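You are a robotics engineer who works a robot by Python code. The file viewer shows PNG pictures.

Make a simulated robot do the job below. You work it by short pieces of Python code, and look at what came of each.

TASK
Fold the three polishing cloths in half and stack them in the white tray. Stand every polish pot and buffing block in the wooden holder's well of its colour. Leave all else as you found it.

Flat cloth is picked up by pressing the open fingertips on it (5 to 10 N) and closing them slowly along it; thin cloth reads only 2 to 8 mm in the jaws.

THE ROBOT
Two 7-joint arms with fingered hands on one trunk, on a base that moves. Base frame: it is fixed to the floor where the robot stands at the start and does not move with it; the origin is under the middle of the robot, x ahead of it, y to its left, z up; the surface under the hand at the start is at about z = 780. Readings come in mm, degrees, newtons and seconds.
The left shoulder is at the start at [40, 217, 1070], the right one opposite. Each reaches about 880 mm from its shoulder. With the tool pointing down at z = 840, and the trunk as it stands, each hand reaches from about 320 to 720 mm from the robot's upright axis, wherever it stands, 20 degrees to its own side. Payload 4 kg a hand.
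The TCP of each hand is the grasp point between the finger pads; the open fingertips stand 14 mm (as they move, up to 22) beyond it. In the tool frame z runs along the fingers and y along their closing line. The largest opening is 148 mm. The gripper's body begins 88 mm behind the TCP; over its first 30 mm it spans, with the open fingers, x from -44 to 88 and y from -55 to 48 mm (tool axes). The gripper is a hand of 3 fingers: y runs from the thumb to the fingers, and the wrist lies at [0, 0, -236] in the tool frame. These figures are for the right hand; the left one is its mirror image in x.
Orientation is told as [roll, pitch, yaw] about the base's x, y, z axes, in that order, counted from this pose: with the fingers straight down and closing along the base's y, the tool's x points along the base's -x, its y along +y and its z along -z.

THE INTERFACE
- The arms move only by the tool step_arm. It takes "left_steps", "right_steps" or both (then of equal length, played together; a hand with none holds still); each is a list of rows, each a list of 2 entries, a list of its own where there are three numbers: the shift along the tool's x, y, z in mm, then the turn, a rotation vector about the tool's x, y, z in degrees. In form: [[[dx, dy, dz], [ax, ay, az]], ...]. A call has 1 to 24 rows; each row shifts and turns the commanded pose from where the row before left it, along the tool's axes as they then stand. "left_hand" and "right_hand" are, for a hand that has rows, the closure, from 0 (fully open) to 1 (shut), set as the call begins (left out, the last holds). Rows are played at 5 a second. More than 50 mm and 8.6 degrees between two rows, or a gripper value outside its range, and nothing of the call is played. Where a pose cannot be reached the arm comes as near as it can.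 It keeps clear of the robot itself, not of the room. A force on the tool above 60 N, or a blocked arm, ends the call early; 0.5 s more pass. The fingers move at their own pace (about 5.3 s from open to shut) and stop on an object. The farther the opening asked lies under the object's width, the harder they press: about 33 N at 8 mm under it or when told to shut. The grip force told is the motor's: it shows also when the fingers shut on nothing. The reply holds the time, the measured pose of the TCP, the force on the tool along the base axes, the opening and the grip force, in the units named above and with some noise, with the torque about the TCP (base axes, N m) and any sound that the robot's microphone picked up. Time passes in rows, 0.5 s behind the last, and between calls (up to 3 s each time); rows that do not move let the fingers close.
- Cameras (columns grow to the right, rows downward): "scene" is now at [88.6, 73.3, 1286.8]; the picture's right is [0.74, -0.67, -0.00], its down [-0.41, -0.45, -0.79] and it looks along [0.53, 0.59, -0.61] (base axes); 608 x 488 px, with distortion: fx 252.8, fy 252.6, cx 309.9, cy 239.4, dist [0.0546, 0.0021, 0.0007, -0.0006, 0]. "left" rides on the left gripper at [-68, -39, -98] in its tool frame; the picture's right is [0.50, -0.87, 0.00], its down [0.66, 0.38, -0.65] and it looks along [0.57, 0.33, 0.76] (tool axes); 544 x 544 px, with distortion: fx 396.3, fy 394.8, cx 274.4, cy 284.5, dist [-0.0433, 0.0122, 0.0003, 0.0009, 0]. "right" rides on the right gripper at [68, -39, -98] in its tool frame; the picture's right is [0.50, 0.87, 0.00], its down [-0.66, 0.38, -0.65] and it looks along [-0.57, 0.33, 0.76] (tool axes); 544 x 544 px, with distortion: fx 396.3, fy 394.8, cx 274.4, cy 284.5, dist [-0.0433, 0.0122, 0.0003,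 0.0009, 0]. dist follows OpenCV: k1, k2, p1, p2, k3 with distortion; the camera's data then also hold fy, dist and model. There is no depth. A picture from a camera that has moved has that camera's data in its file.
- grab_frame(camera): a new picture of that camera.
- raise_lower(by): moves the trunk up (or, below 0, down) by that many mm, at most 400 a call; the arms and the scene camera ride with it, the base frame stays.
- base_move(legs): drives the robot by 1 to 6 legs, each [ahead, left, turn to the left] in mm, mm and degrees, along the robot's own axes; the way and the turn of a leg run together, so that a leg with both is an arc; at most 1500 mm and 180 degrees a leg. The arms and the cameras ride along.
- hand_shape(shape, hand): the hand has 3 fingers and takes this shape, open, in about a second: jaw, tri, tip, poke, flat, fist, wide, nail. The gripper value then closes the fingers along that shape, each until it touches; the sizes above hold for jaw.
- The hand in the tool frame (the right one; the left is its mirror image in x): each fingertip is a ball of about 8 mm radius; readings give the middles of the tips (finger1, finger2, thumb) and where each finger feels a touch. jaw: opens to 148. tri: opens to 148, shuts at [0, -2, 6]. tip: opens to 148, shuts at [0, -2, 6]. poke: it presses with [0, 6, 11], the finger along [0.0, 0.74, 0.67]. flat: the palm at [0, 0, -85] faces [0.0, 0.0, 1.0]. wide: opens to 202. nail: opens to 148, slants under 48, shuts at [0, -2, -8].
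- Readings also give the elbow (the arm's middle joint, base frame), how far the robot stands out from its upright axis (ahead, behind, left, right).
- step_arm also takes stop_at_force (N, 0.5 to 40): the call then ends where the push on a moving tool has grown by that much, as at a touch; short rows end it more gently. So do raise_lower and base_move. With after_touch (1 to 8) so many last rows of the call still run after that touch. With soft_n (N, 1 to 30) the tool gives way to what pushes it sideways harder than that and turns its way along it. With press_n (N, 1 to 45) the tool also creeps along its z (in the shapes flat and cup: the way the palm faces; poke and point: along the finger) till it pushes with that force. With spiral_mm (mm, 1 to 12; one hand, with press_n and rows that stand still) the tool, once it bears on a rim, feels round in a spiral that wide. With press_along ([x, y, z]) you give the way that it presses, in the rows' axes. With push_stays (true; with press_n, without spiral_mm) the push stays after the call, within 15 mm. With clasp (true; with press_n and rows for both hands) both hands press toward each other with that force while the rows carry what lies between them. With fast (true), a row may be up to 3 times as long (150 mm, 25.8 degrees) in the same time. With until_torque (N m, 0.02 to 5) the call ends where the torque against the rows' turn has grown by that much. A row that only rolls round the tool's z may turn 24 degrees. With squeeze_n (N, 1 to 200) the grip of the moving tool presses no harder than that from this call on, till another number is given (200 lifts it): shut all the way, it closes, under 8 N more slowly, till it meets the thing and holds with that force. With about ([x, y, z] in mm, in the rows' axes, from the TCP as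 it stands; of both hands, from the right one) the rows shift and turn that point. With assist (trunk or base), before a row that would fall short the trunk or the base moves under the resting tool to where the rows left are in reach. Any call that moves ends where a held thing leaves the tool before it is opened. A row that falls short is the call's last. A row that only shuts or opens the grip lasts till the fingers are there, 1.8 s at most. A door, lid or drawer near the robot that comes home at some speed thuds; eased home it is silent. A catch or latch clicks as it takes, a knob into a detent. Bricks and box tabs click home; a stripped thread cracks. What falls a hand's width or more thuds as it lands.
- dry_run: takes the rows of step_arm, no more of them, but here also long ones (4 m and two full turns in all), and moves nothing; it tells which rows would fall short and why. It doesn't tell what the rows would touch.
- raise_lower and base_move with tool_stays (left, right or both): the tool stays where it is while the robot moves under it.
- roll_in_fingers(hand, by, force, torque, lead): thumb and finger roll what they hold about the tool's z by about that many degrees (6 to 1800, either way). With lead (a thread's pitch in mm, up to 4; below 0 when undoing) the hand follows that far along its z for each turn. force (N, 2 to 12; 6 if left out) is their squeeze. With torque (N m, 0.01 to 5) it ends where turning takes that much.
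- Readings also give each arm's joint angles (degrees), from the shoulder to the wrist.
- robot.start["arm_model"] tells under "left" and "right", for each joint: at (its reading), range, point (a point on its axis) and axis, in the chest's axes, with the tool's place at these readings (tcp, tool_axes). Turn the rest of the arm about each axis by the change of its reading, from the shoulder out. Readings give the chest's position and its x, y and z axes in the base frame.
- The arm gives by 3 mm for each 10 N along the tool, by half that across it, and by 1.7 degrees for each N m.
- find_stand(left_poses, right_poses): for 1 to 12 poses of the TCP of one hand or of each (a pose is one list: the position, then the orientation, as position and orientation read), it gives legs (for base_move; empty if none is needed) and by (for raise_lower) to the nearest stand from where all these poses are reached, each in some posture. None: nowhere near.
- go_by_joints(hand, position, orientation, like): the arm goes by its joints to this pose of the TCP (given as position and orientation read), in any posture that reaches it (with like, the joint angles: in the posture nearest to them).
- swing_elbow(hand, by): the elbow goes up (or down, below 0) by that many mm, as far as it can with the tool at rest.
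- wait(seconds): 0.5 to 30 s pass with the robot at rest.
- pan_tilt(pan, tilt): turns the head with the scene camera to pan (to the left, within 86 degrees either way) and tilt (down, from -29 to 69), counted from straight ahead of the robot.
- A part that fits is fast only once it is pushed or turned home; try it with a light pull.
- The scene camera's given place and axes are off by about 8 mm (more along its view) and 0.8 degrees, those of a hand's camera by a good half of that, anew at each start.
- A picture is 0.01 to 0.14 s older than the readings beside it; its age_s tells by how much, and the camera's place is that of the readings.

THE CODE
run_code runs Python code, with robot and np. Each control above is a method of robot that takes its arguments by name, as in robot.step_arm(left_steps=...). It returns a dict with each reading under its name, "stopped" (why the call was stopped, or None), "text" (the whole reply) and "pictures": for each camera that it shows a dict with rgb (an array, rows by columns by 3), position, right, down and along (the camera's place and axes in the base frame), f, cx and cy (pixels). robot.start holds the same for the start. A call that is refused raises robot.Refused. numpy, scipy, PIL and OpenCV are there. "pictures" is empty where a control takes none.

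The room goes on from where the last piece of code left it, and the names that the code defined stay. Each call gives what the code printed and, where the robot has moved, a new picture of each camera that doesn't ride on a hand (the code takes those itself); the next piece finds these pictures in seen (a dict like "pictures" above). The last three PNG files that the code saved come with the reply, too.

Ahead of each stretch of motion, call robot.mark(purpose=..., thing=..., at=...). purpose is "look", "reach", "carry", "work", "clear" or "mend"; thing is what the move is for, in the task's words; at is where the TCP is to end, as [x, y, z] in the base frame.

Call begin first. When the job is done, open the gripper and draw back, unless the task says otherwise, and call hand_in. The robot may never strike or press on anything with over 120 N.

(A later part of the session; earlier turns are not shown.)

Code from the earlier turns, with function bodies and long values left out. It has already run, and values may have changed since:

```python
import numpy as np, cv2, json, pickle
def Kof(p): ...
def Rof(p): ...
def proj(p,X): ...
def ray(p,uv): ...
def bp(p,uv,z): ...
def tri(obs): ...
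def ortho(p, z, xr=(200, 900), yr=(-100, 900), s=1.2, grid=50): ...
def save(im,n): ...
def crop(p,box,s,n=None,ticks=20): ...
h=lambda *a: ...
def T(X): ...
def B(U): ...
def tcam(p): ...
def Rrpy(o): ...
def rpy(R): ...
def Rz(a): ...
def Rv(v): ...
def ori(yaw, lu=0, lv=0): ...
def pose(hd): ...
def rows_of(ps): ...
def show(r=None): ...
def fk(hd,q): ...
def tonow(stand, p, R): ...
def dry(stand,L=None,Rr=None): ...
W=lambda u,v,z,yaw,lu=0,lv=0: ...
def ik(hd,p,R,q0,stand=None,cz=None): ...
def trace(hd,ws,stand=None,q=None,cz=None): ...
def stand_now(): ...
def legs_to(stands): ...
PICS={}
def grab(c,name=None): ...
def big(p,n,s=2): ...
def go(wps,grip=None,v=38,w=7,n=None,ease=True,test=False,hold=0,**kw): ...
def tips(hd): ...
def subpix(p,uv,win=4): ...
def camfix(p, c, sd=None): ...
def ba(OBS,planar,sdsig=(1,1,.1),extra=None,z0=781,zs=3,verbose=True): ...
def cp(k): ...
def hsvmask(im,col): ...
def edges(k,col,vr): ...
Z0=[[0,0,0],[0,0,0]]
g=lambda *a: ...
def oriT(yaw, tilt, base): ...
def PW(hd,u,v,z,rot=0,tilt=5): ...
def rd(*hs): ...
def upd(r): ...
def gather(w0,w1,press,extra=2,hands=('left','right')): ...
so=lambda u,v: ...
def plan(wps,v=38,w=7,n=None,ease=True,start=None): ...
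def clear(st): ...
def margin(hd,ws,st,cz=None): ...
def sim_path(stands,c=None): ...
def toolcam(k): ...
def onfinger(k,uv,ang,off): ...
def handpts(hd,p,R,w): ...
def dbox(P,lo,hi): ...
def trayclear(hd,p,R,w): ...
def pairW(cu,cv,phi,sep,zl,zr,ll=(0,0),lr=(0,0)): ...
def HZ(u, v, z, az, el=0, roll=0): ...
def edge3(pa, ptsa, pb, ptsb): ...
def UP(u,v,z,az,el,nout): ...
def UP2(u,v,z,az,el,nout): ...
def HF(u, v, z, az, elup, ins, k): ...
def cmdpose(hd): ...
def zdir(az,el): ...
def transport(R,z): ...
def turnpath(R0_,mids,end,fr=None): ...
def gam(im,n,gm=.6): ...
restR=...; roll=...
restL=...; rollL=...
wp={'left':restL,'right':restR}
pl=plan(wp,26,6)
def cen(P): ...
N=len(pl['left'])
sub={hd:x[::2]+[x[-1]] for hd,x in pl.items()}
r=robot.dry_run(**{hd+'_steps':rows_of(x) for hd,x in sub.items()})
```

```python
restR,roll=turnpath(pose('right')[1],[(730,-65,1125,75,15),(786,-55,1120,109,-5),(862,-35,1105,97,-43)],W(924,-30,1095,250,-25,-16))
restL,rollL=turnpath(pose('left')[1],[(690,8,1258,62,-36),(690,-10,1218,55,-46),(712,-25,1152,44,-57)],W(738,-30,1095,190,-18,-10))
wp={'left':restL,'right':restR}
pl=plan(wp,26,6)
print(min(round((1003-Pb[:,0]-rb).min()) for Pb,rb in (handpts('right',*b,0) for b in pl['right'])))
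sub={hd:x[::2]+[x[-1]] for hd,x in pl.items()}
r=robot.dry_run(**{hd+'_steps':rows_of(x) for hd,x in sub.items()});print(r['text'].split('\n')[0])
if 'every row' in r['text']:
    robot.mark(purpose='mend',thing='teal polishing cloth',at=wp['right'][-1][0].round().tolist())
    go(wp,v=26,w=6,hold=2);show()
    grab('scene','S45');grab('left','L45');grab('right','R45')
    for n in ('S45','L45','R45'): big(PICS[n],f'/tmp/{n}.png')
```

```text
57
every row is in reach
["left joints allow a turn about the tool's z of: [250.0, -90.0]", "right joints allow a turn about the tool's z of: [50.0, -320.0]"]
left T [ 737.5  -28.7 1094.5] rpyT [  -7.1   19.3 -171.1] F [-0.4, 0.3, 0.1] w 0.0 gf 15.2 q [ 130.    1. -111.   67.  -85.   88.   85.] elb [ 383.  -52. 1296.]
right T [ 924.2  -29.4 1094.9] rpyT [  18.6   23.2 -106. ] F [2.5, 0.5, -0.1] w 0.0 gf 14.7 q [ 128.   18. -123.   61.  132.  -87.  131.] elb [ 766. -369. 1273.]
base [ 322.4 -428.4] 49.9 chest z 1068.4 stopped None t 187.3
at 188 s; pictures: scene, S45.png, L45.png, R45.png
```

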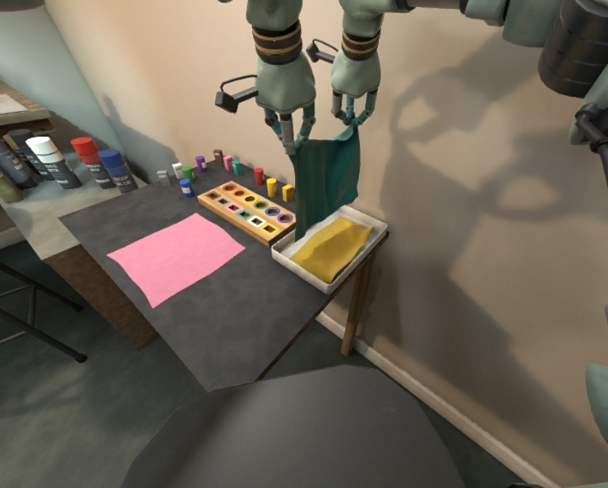

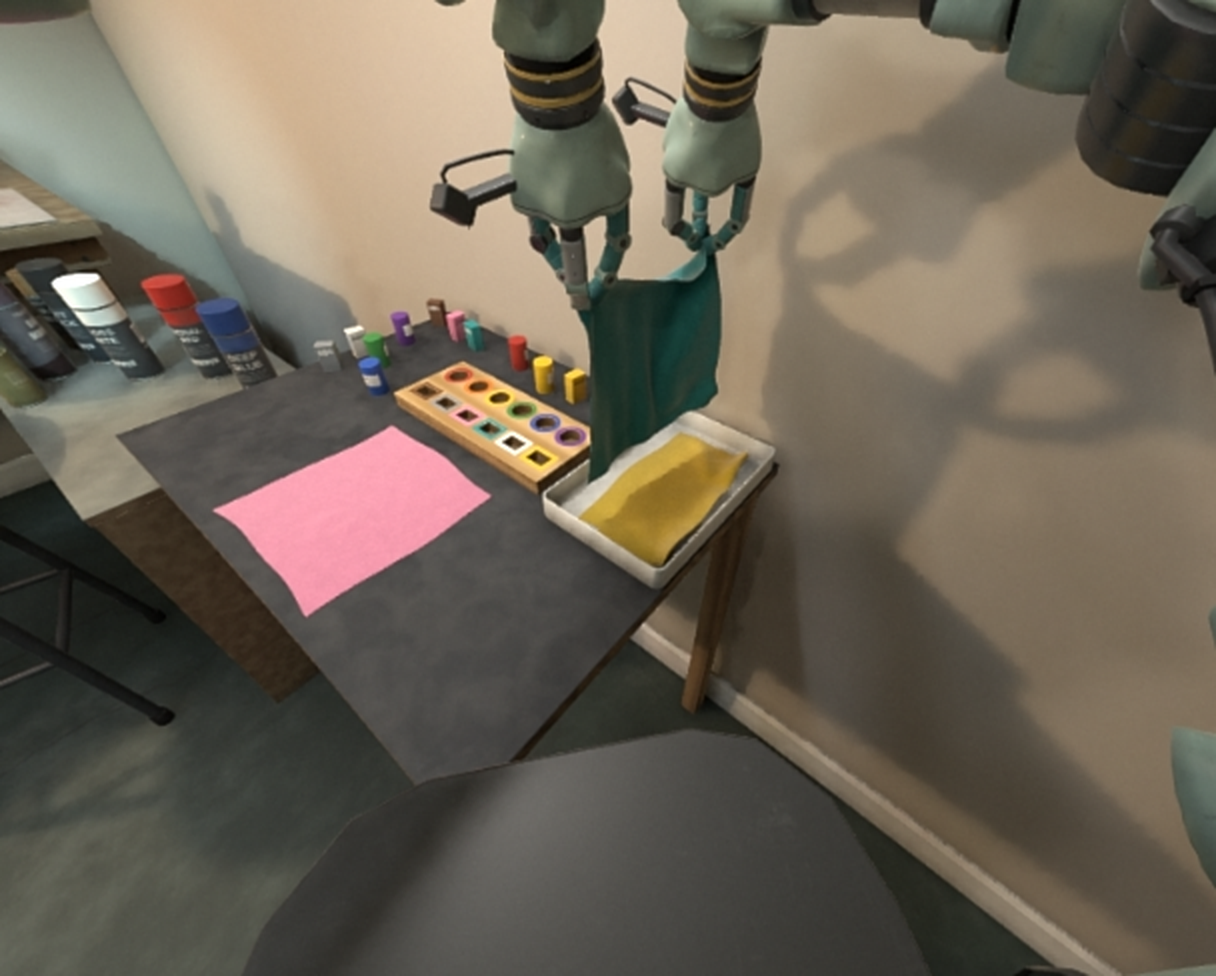

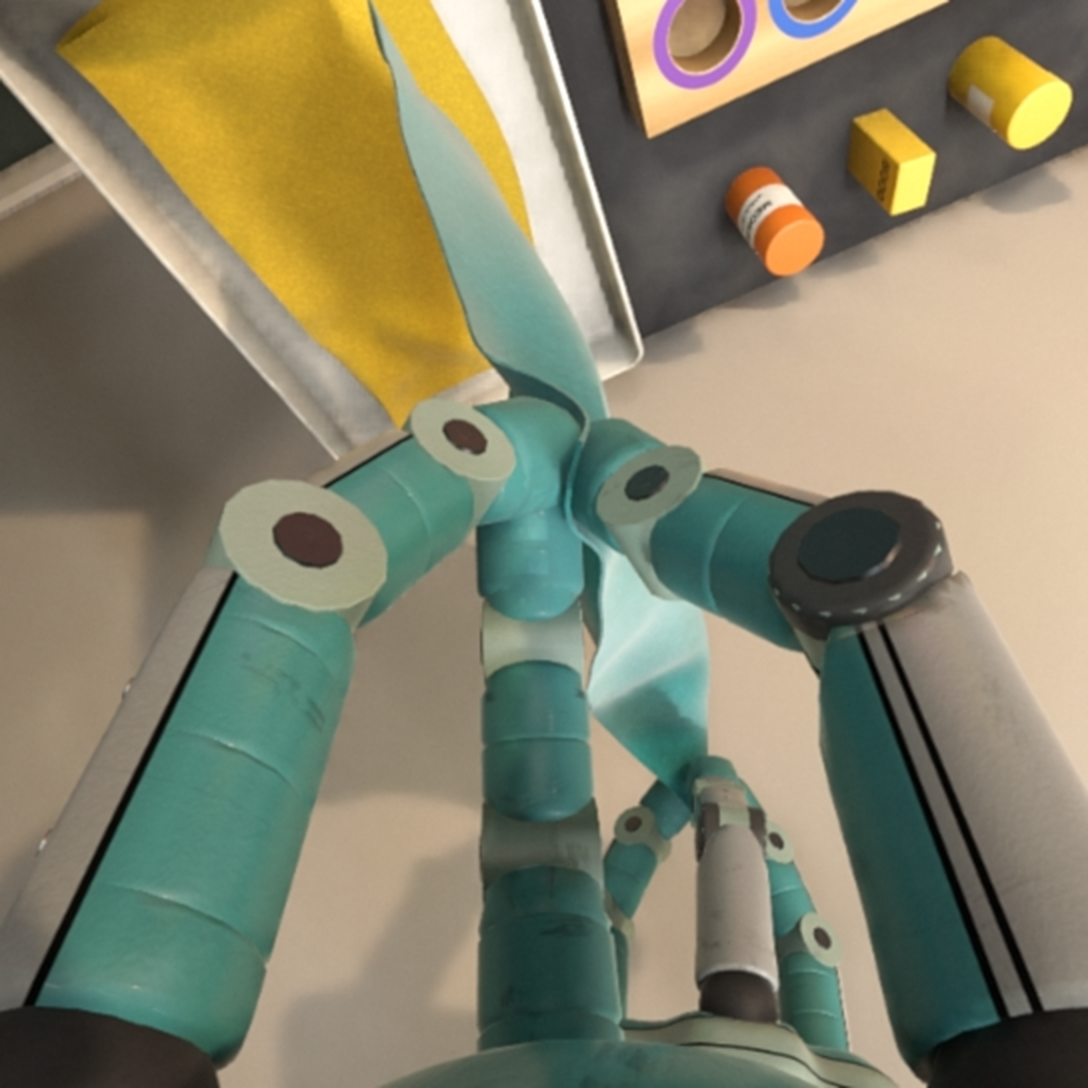

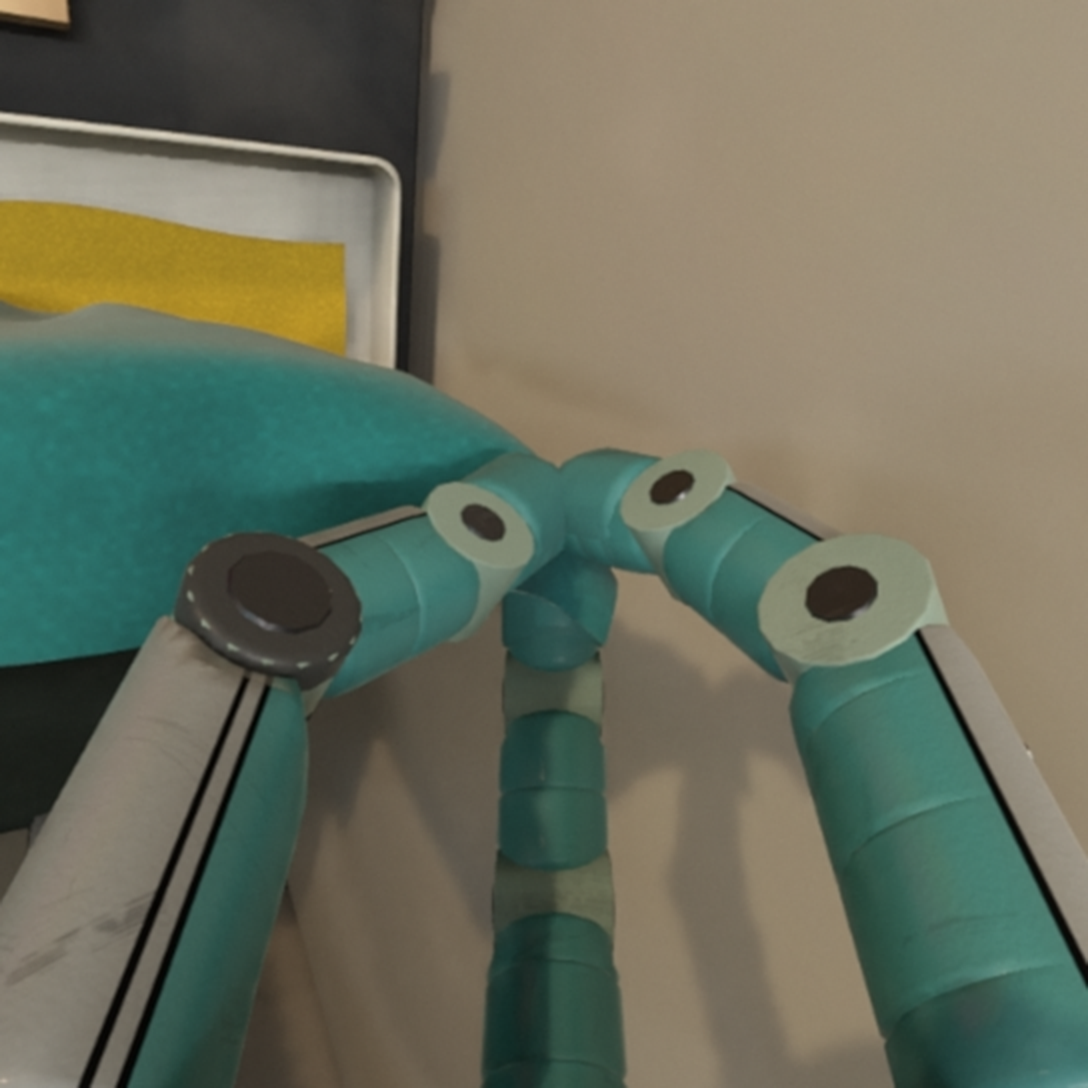

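```python
gam(crop(PICS['S45'],(270,100,400,260),6,ticks=10),'/tmp/a.png')
gam(crop(PICS['L45'],(150,0,400,420),2.5,ticks=20),'/tmp/b.png',.8)
def onv(p,uv,v):
    o=T(p['position']);d=T(p['position']+ray(p,uv)[0])-o;return (o+d*(v-o[1])/d[1]).round(1)
S_=cp('S45')
for uv in [(295,241),(357,197),(359,170),(292,157),(356,128)]: print(uv,onv(S_,uv,-28))
```

```text
(295, 241) [732.2 -28.  849.3]
(357, 197) [1029.1  -28.   832.3]
(359, 170) [1013.7  -28.   932.1]
(292, 157) [ 733.3  -28.  1068.6]
(356, 128) [ 963.7  -28.  1061.9]
at 188 s; pictures: a.png, b.png
```

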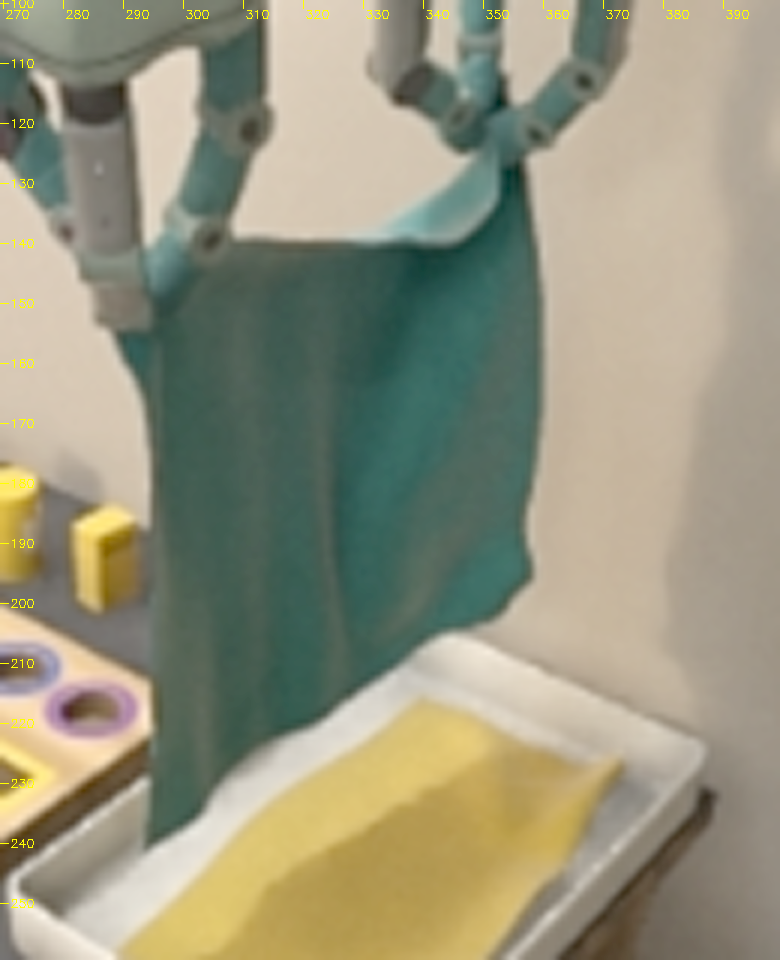

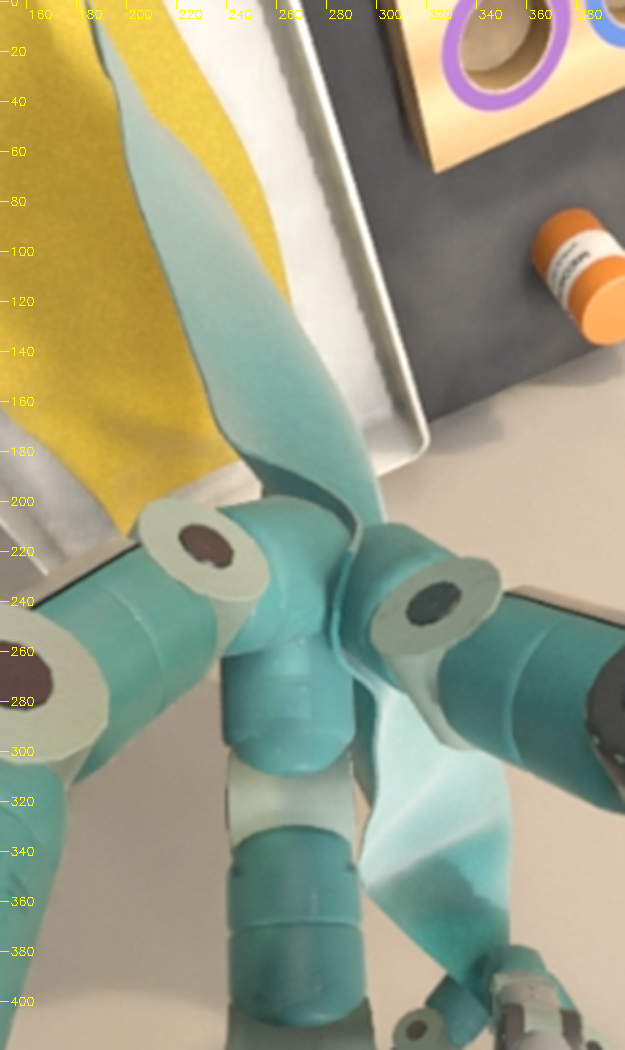

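```python
L_=cp('L45');R_=cp('R45')
print('near edge');edge3(L_,[(186,0),(189,15),(196,40),(201,70),(218,120),(235,165)],S_,[(294,240.5),(294.5,220),(295,200),(294.5,180),(293,165),(289,155)])
for uv in [(294,240.5),(303,234),(310,226),(322,219),(333,211),(343,204.5),(352,202),(358,195.5)]:
    print(uv,[T(bp(S_,uv,z)).round() for z in (850,860,870)])
print('top');
print(T(tri([(S_,(345,139.5)),(L_,(294,349))])[0]),tri([(S_,(345,139.5)),(L_,(294,349))])[1])
print(T(bp(L_,(186,0),852)), T(L_['position']),T(R_['position']))
for uv in [(0,151),(50,152),(120,165)]: print(uv,T(bp(R_,uv,860)).round())
```

```text
near edge
[730.6 -28.5 889.5] [0.1, 0.1]
[731.  -29.8 910.5] [0.0, 0.0]
[732.2 -30.7 941. ] [0.0, 0.0]
[732.1 -33.  973.1] [0.1, 0.1]
[ 732.7  -32.8 1017.7] [0.1, 0.1]
[ 731.8  -31.7 1050.2] [0.1, 0.1]
(294, 240.5) [array([731., -25., 850.]), array([724., -33., 860.]), array([716., -40., 870.])]
(303, 234) [array([765., -26., 850.]), array([756., -34., 860.]), array([748., -41., 870.])]
(310, 226) [array([801., -20., 850.]), array([792., -27., 860.]), array([783., -35., 870.])]
(322, 219) [array([847., -25., 850.]), array([836., -33., 860.]), array([826., -40., 870.])]
(333, 211) [array([897., -27., 850.]), array([885., -34., 860.]), array([873., -42., 870.])]
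(343, 204.5) [array([943., -30., 850.]), array([930., -38., 860.]), array([917., -45., 870.])]
(352, 202) [array([971., -44., 850.]), array([958., -51., 860.]), array([944., -58., 870.])]
(358, 195.5) [array([1013.,  -39.,  850.]), array([999., -46., 860.]), array([985., -53., 870.])]
top
[ 877.8  -52.6 1063.7] [2.0, 2.0]
[742.9 -29.8 852. ] [ 637.5  -19.  1170.9] [ 864.6   22.1 1194.5]
(0, 151) [827. -28. 860.]
(50, 152) [858. -27. 860.]
(120, 165) [906. -35. 860.]
at 188 s; pictures: none, as the robot has not moved
```

```python
wp={'left':[W(729,-118,1066,190,-8,-8)],'right':[W(935,-118,1066,255,-15,-12)]}
go(wp,test=True)
robot.mark(purpose='carry',thing='teal polishing cloth',at=wp['right'][-1][0].round().tolist())
go(wp,v=14,w=4,hold=3);show()
grab('scene','S46');grab('left','L46');grab('right','R46')
gam(crop(PICS['S46'],(270,110,450,310),5,ticks=10),'/tmp/a.png')
for n in ('L46','R46'): big(PICS[n],f'/tmp/{n}.png')
```

```text
4 rows: ok
["left joints allow a turn about the tool's z of: [260.0, -90.0]", "right joints allow a turn about the tool's z of: [60.0, -340.0]"]
left T [ 728.9 -118.5 1066.4] rpyT [  -6.7    9.1 -170.7] F [0.0, 0.8, 0.1] w 0.0 gf 14.7 q [ 131.   -8. -110.   68.  -82.   97.   88.] elb [ 418.  -97. 1298.]
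right T [ 935.3 -118.  1066.4] rpyT [  12.1   15.5 -103.4] F [0.8, 0.4, 0.3] w 0.0 gf 15.0 q [ 128.   31. -119.   72.  137.  -95.  128.] elb [ 810. -441. 1259.]
base [ 322.4 -428.4] 49.9 chest z 1069.1 stopped None t 190.5
at 192 s; pictures: scene, a.png, L46.png, R46.png
```

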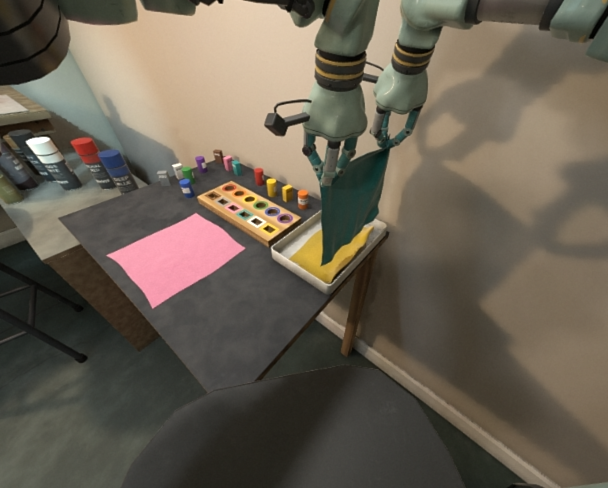

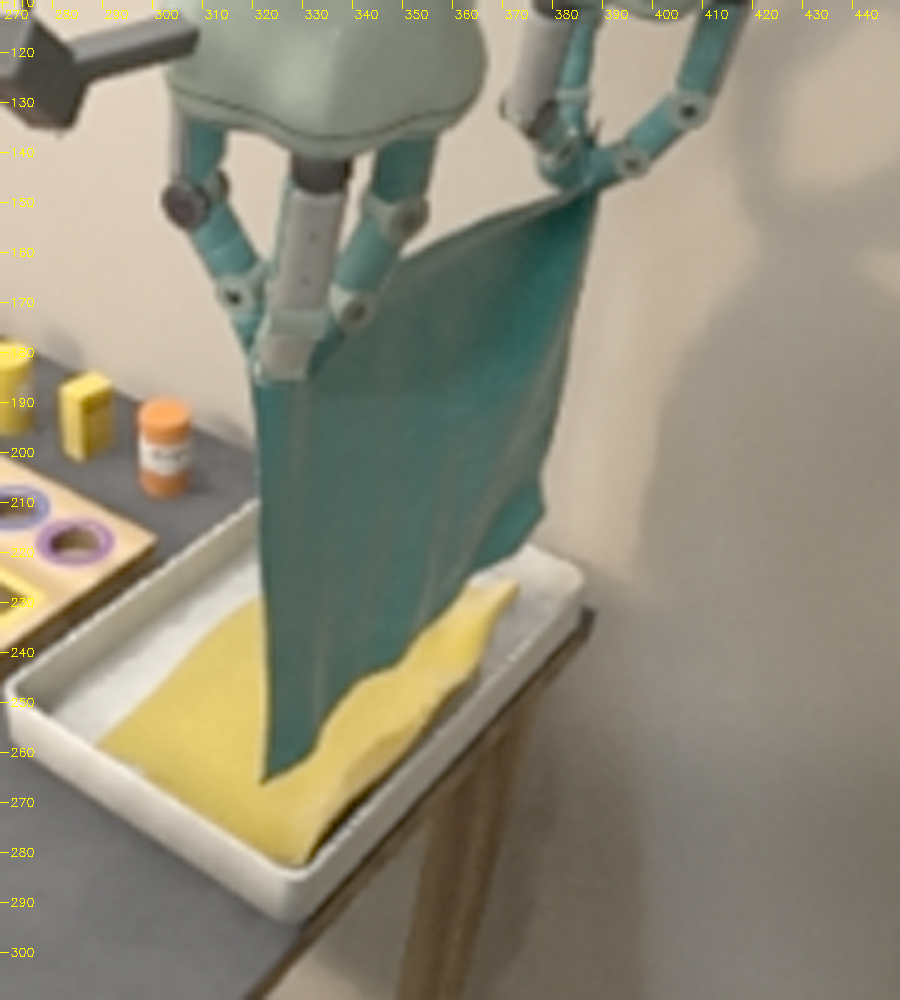

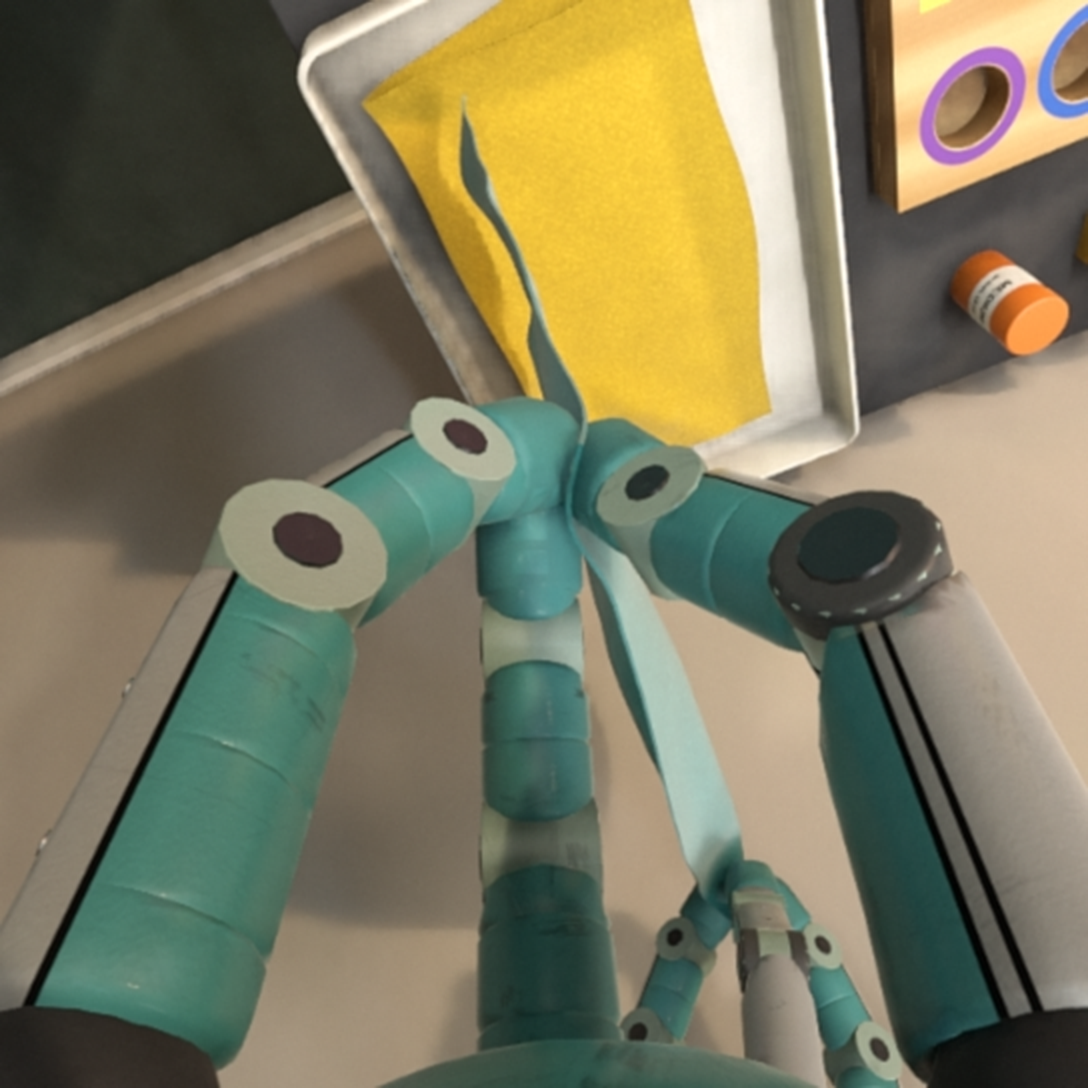

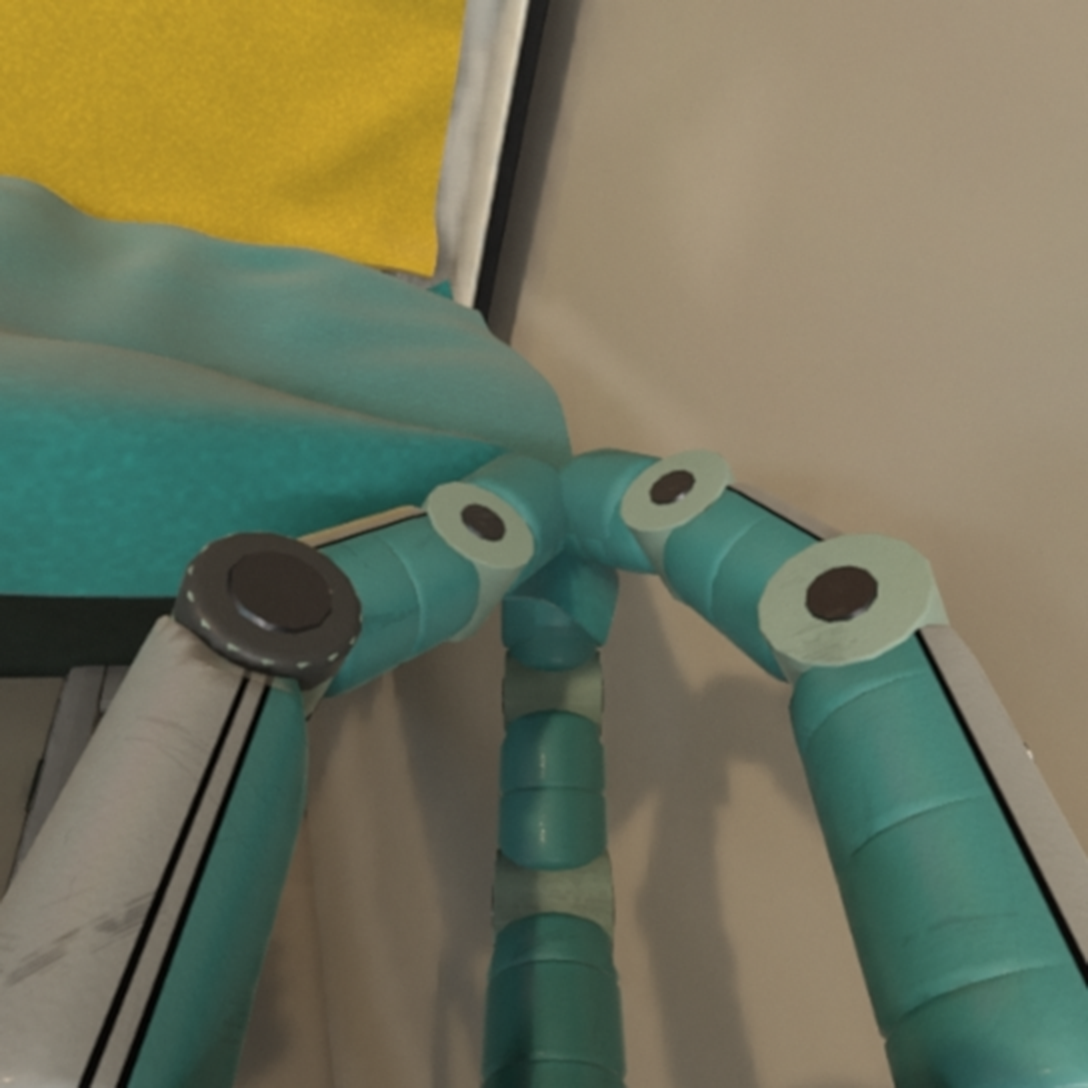

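```python
S_,L_,R_=cp('S46'),cp('L46'),cp('R46')
def tp_(obs): X,e=tri(obs);return T(X).round(1),e
print('near',tp_([(S_,(321.7,265.7)),(L_,(231.7,47.5))]))
print('far',tp_([(S_,(377.7,212.5)),(R_,(224,140))]),tp_([(S_,(377.7,212.5)),(R_,(238,154))]),tp_([(S_,(374,219)),(R_,(224,140))]))
print('yellow far fold',tp_([(S_,(372.6,226.5)),(R_,(216,137))]))
print('yellow near fold',tp_([(S_,(329,282)),(L_,(181,51))]))
edge3(R_,[(0,88),(40,106),(90,113),(150,124),(200,140)],S_,[(321.7,265.7),(331,260),(336,249),(341,245),(348,243),(357,231),(364,224),(373,220),(377.7,212.5)])
gam(crop(PICS['R46'],(150,80,320,220),5,ticks=10),'/tmp/a.png')
```

```text
near (array([ 735.1, -112. ,  815.2]), [0.8, 0.8])
far (array([ 966.6, -123.3,  850.5]), [8.6, 8.6]) (array([ 976.6, -126.6,  847.5]), [1.5, 1.5]) (array([ 969. , -122.2,  826.1]), [2.5, 2.5])
yellow far fold (array([ 967.1, -124.7,  800.3]), [1.7, 1.7])
yellow near fold (array([ 724. , -148.7,  794.2]), [3.1, 3.1])
[ 805.5 -111.1  824.8] [0.0, 0.0]
[ 830.1 -118.5  825.2] [0.1, 0.1]
[ 863.5 -117.7  823.8] [0.1, 0.1]
[ 906.7 -116.8  831.1] [0.1, 0.1]
[ 946.7 -122.6  831. ] [0.0, 0.0]
at 192 s; pictures: a.png
```

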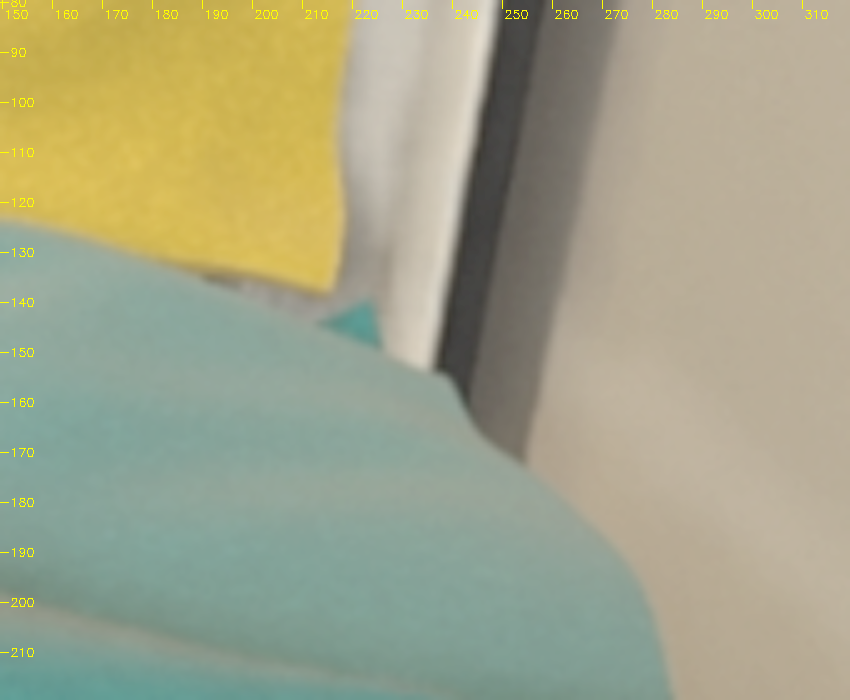

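```python
path=[(-123,1048),(-93,1029),(-51,995),(-8,946)]
wp={'left':[W(729,v,z,190,-6,-8) for v,z in path],'right':[W(934,v,z-11,255,-15,-13) for v,z in path]}
go(wp,v=14,test=True)
robot.mark(purpose='work',thing='teal polishing cloth',at=wp['right'][-1][0].round().tolist())
go(wp,v=13,w=4,hold=1);show()
grab('scene','S47');grab('left','L47');grab('right','R47')
gam(crop(PICS['S47'],(250,130,420,310),5,ticks=10),'/tmp/a.png')
for n in ('L47','R47'): big(PICS[n],f'/tmp/{n}.png')
```

```text
15 rows: ok
["left joints allow a turn about the tool's z of: [250.0, -90.0]", "right joints allow a turn about the tool's z of: [60.0, -300.0]"]
left T [728.6  -7.9 945.3] rpyT [  -6.8    7.2 -170.2] F [0.0, -0.3, 0.5] w 0.0 gf 14.8 q [ 117.   -2. -118.   67.  -87.   86.   86.] elb [ 424.  -30. 1224.]
right T [933.1  -8.1 934.3] rpyT [  11.2   16.  -103.1] F [1.5, 0.6, 0.4] w 0.0 gf 15.1 q [ 109.   18. -116.   55.  127.  -83.  122.] elb [ 799. -335. 1173.]
base [ 322.4 -428.4] 49.9 chest z 1069.1 stopped None t 195.8
at 196 s; pictures: scene, a.png, L47.png, R47.png
```

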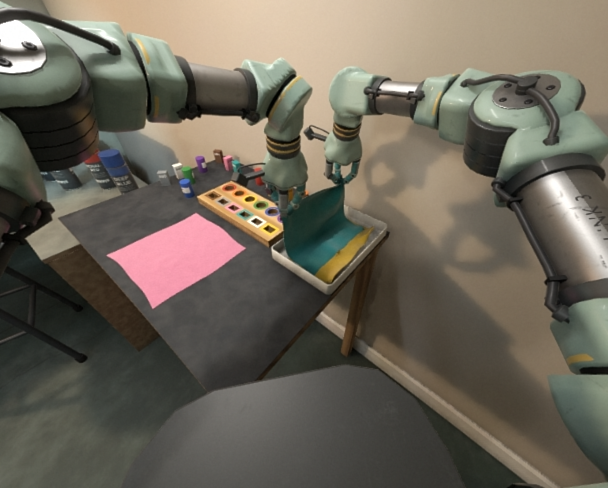

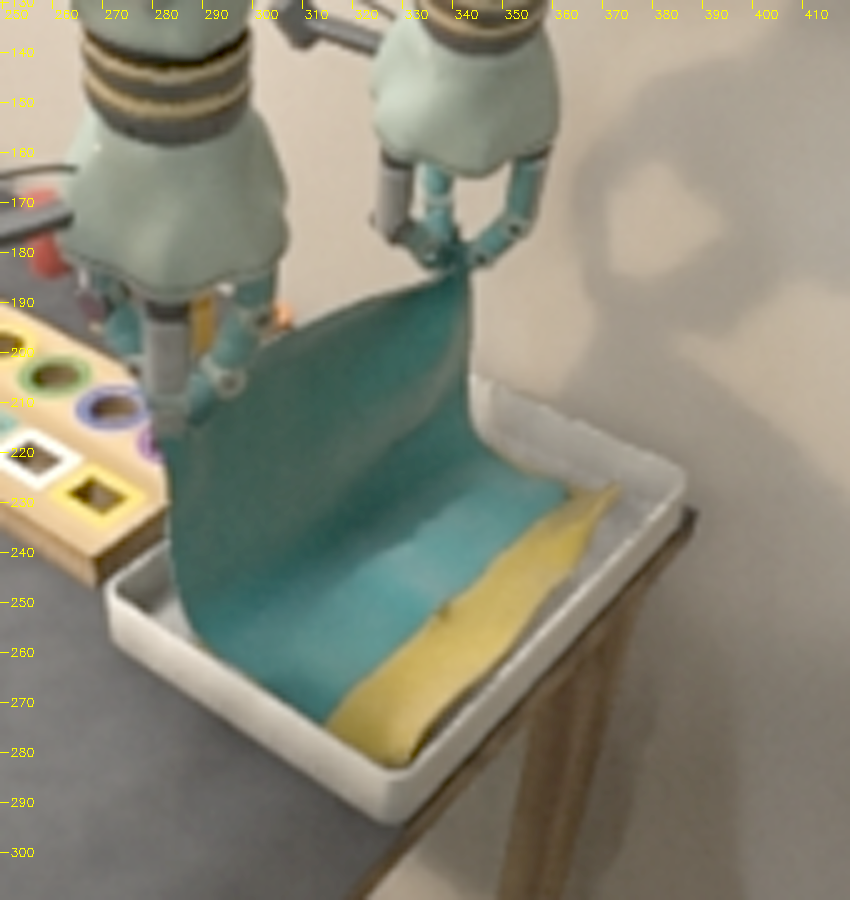

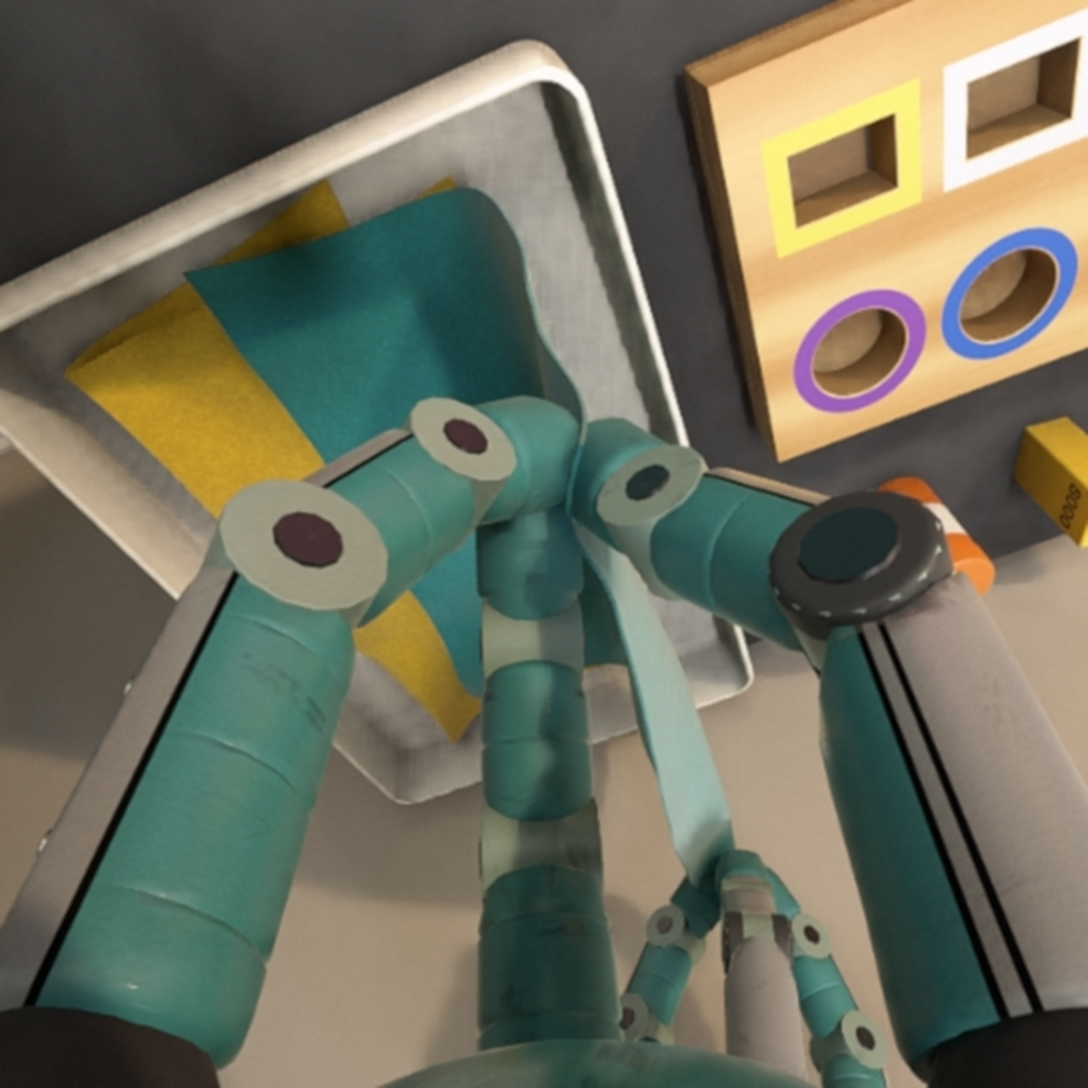

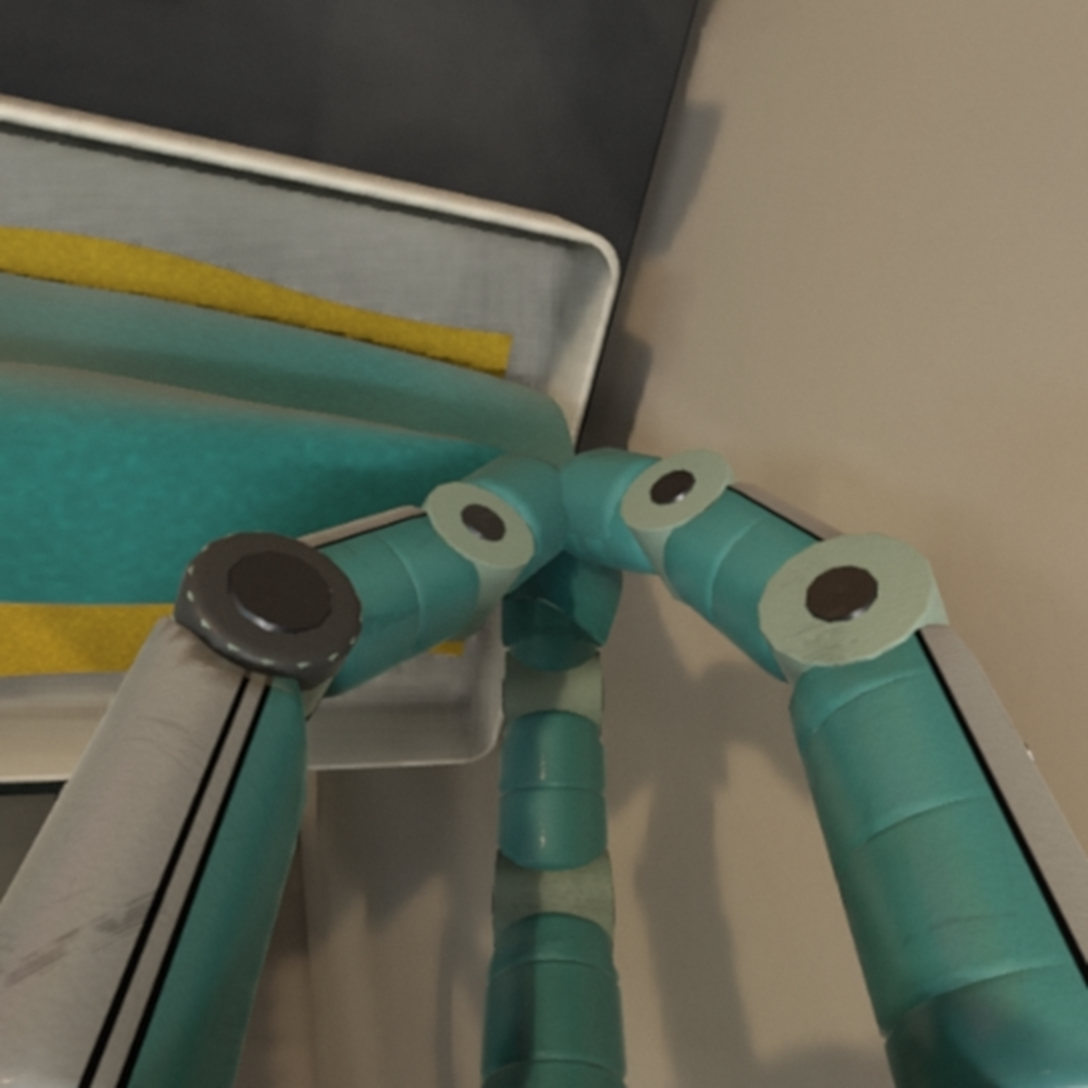

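```python
S_,L_,R_=cp('S47'),cp('L47'),cp('R47')
print('near',tp_([(S_,(314.5,274)),(L_,(92.5,136))]),T(bp(L_,(92.5,136),791)))
print('far',tp_([(S_,(363,227.5)),(L_,(235,347))]),T(bp(L_,(235,347),793)))
for uv in [(125,185),(160,230),(207,297),(222,322)]: print(T(bp(L_,uv,792)).round())
print('yellow corners',T(bp(L_,(164,90),786)).round(),T(bp(L_,(225,88),787)).round(),T(bp(L_,(33,187),791)).round(),T(bp(R_,(255,168),787)).round(),T(bp(L_,(229,370),800)).round())
print('side');edge3(L_,[(150,123),(200,103),(230,94),(250,103),(262,135),(272,175),(290,205)],S_,[(314.5,274),(305,269),(297,263),(289,257),(285,249),(283.5,235),(282,216)])
for hd,P in (('left',W(722,-100,818,190,-4,-14)),('right',W(932,-90,818,255,-15,-18))): print(trayclear(hd,*P,0),trayclear(hd,*P,25))
```

```text
near (array([ 718.9, -100.7,  788.2]), [2.5, 2.5]) [715.7 -98.3 791. ]
far (array([ 948.4, -104.2,  796. ]), [1.4, 1.4]) [ 949.9 -105.1  793. ]
[752. -99. 792.]
[794. -98. 792.]
[873. -98. 792.]
[ 910. -101.  792.]
yellow corners [710. -47. 786.] [723. -13. 787.] [ 729. -153.  791.] [964.  -6. 787.] [ 974. -123.  800.]
side
[727.8 -67.4 774.4] [0.1, 0.1]
[727.7 -31.6 778.5] [0.0, 0.0]
[731.2 -12.2 774.9] [0.1, 0.1]
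[754.3  -3.3 738.4] [0.0, 0.0]
[720.4  -0.4 874. ] [0.0, 0.0]
[719.4  -1.5 911. ] [0.1, 0.1]
[724.6   1.4 920.8] [2.5, 2.5]
(np.float64(-4.8), np.float64(234.1), np.float64(802.2)) (np.float64(-9.5), np.float64(227.5), np.float64(799.6))
(np.float64(25.3), np.float64(43.6), np.float64(802.4)) (np.float64(19.4), np.float64(39.1), np.float64(799.5))
at 196 s; pictures: none, as the robot has not moved
```

```python
wp={'left':[W(728,-32,903,196,-4,-11),W(728,-63,857,203,-2,-15),W(728,-93,820,210,0,-18)],
    'right':[W(933,-28,893,256,-15,-15),W(933,-56,851,258,-15,-18),W(933,-82,818,260,-15,-20)]}
pl=plan(wp,13,4)
print([trayclear('left',*p,0)[0] for p in pl['left'][-5:]],trayclear('left',*wp['left'][-1],20),trayclear('right',*wp['right'][-1],20))
for a,b in list(zip(pl['left'],pl['right']))[::3]:
    Pa,ra=handpts('left',*a,0);Pb,rb=handpts('right',*b,0)
    print(round(np.linalg.norm(cen(a)-cen(b))),round((np.linalg.norm(Pa[:,None]-Pb[None],axis=2)-ra[:,None]-rb[None]).min()),end=' | ')
r=go(wp,v=13,w=4,test=True)
if 'every row' in r['text'] and trayclear('left',*wp['left'][-1],20)[0]>0:
    robot.mark(purpose='work',thing='teal polishing cloth',at=wp['right'][-1][0].round().tolist())
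    go(wp,v=13,w=4,hold=0);show()
    grab('scene','S48');grab('left','L48');grab('right','R48')
    gam(crop(PICS['S48'],(250,130,420,310),5,ticks=10),'/tmp/a.png')
    for n in ('L48','R48'): big(PICS[n],f'/tmp/{n}.png')
```

```text
[np.float64(27.0), np.float64(19.4), np.float64(12.2), np.float64(7.2), np.float64(5.8)] (np.float64(1.6), np.float64(213.0), np.float64(801.2)) (np.float64(26.2), np.float64(42.1), np.float64(800.1))
206 48 | 206 42 | 206 35 | 207 29 | 207 23 | 13 rows: ok
["left joints allow a turn about the tool's z of: [300.0, -40.0]", "right joints allow a turn about the tool's z of: [50.0, -300.0]"]
left T [728.1 -94.6 820.4] rpyT [ -15.5    8.9 -151.5] F [0.2, 0.1, 0.5] w 0.0 gf 14.6 q [ 108.  -14. -121.   75. -102.   85.  129.] elb [ 485.  -76. 1162.]
right T [933.6 -82.1 818.2] rpyT [ 12.   22.1 -98. ] F [1.9, 0.3, 0.6] w 0.0 gf 15.1 q [ 105.   36. -122.   85.   99.  -59.  131.] elb [ 855. -426. 1133.]
base [ 322.4 -428.4] 49.9 chest z 1068.4 stopped None t 199.0
at 199 s; pictures: scene, a.png, L48.png, R48.png
```

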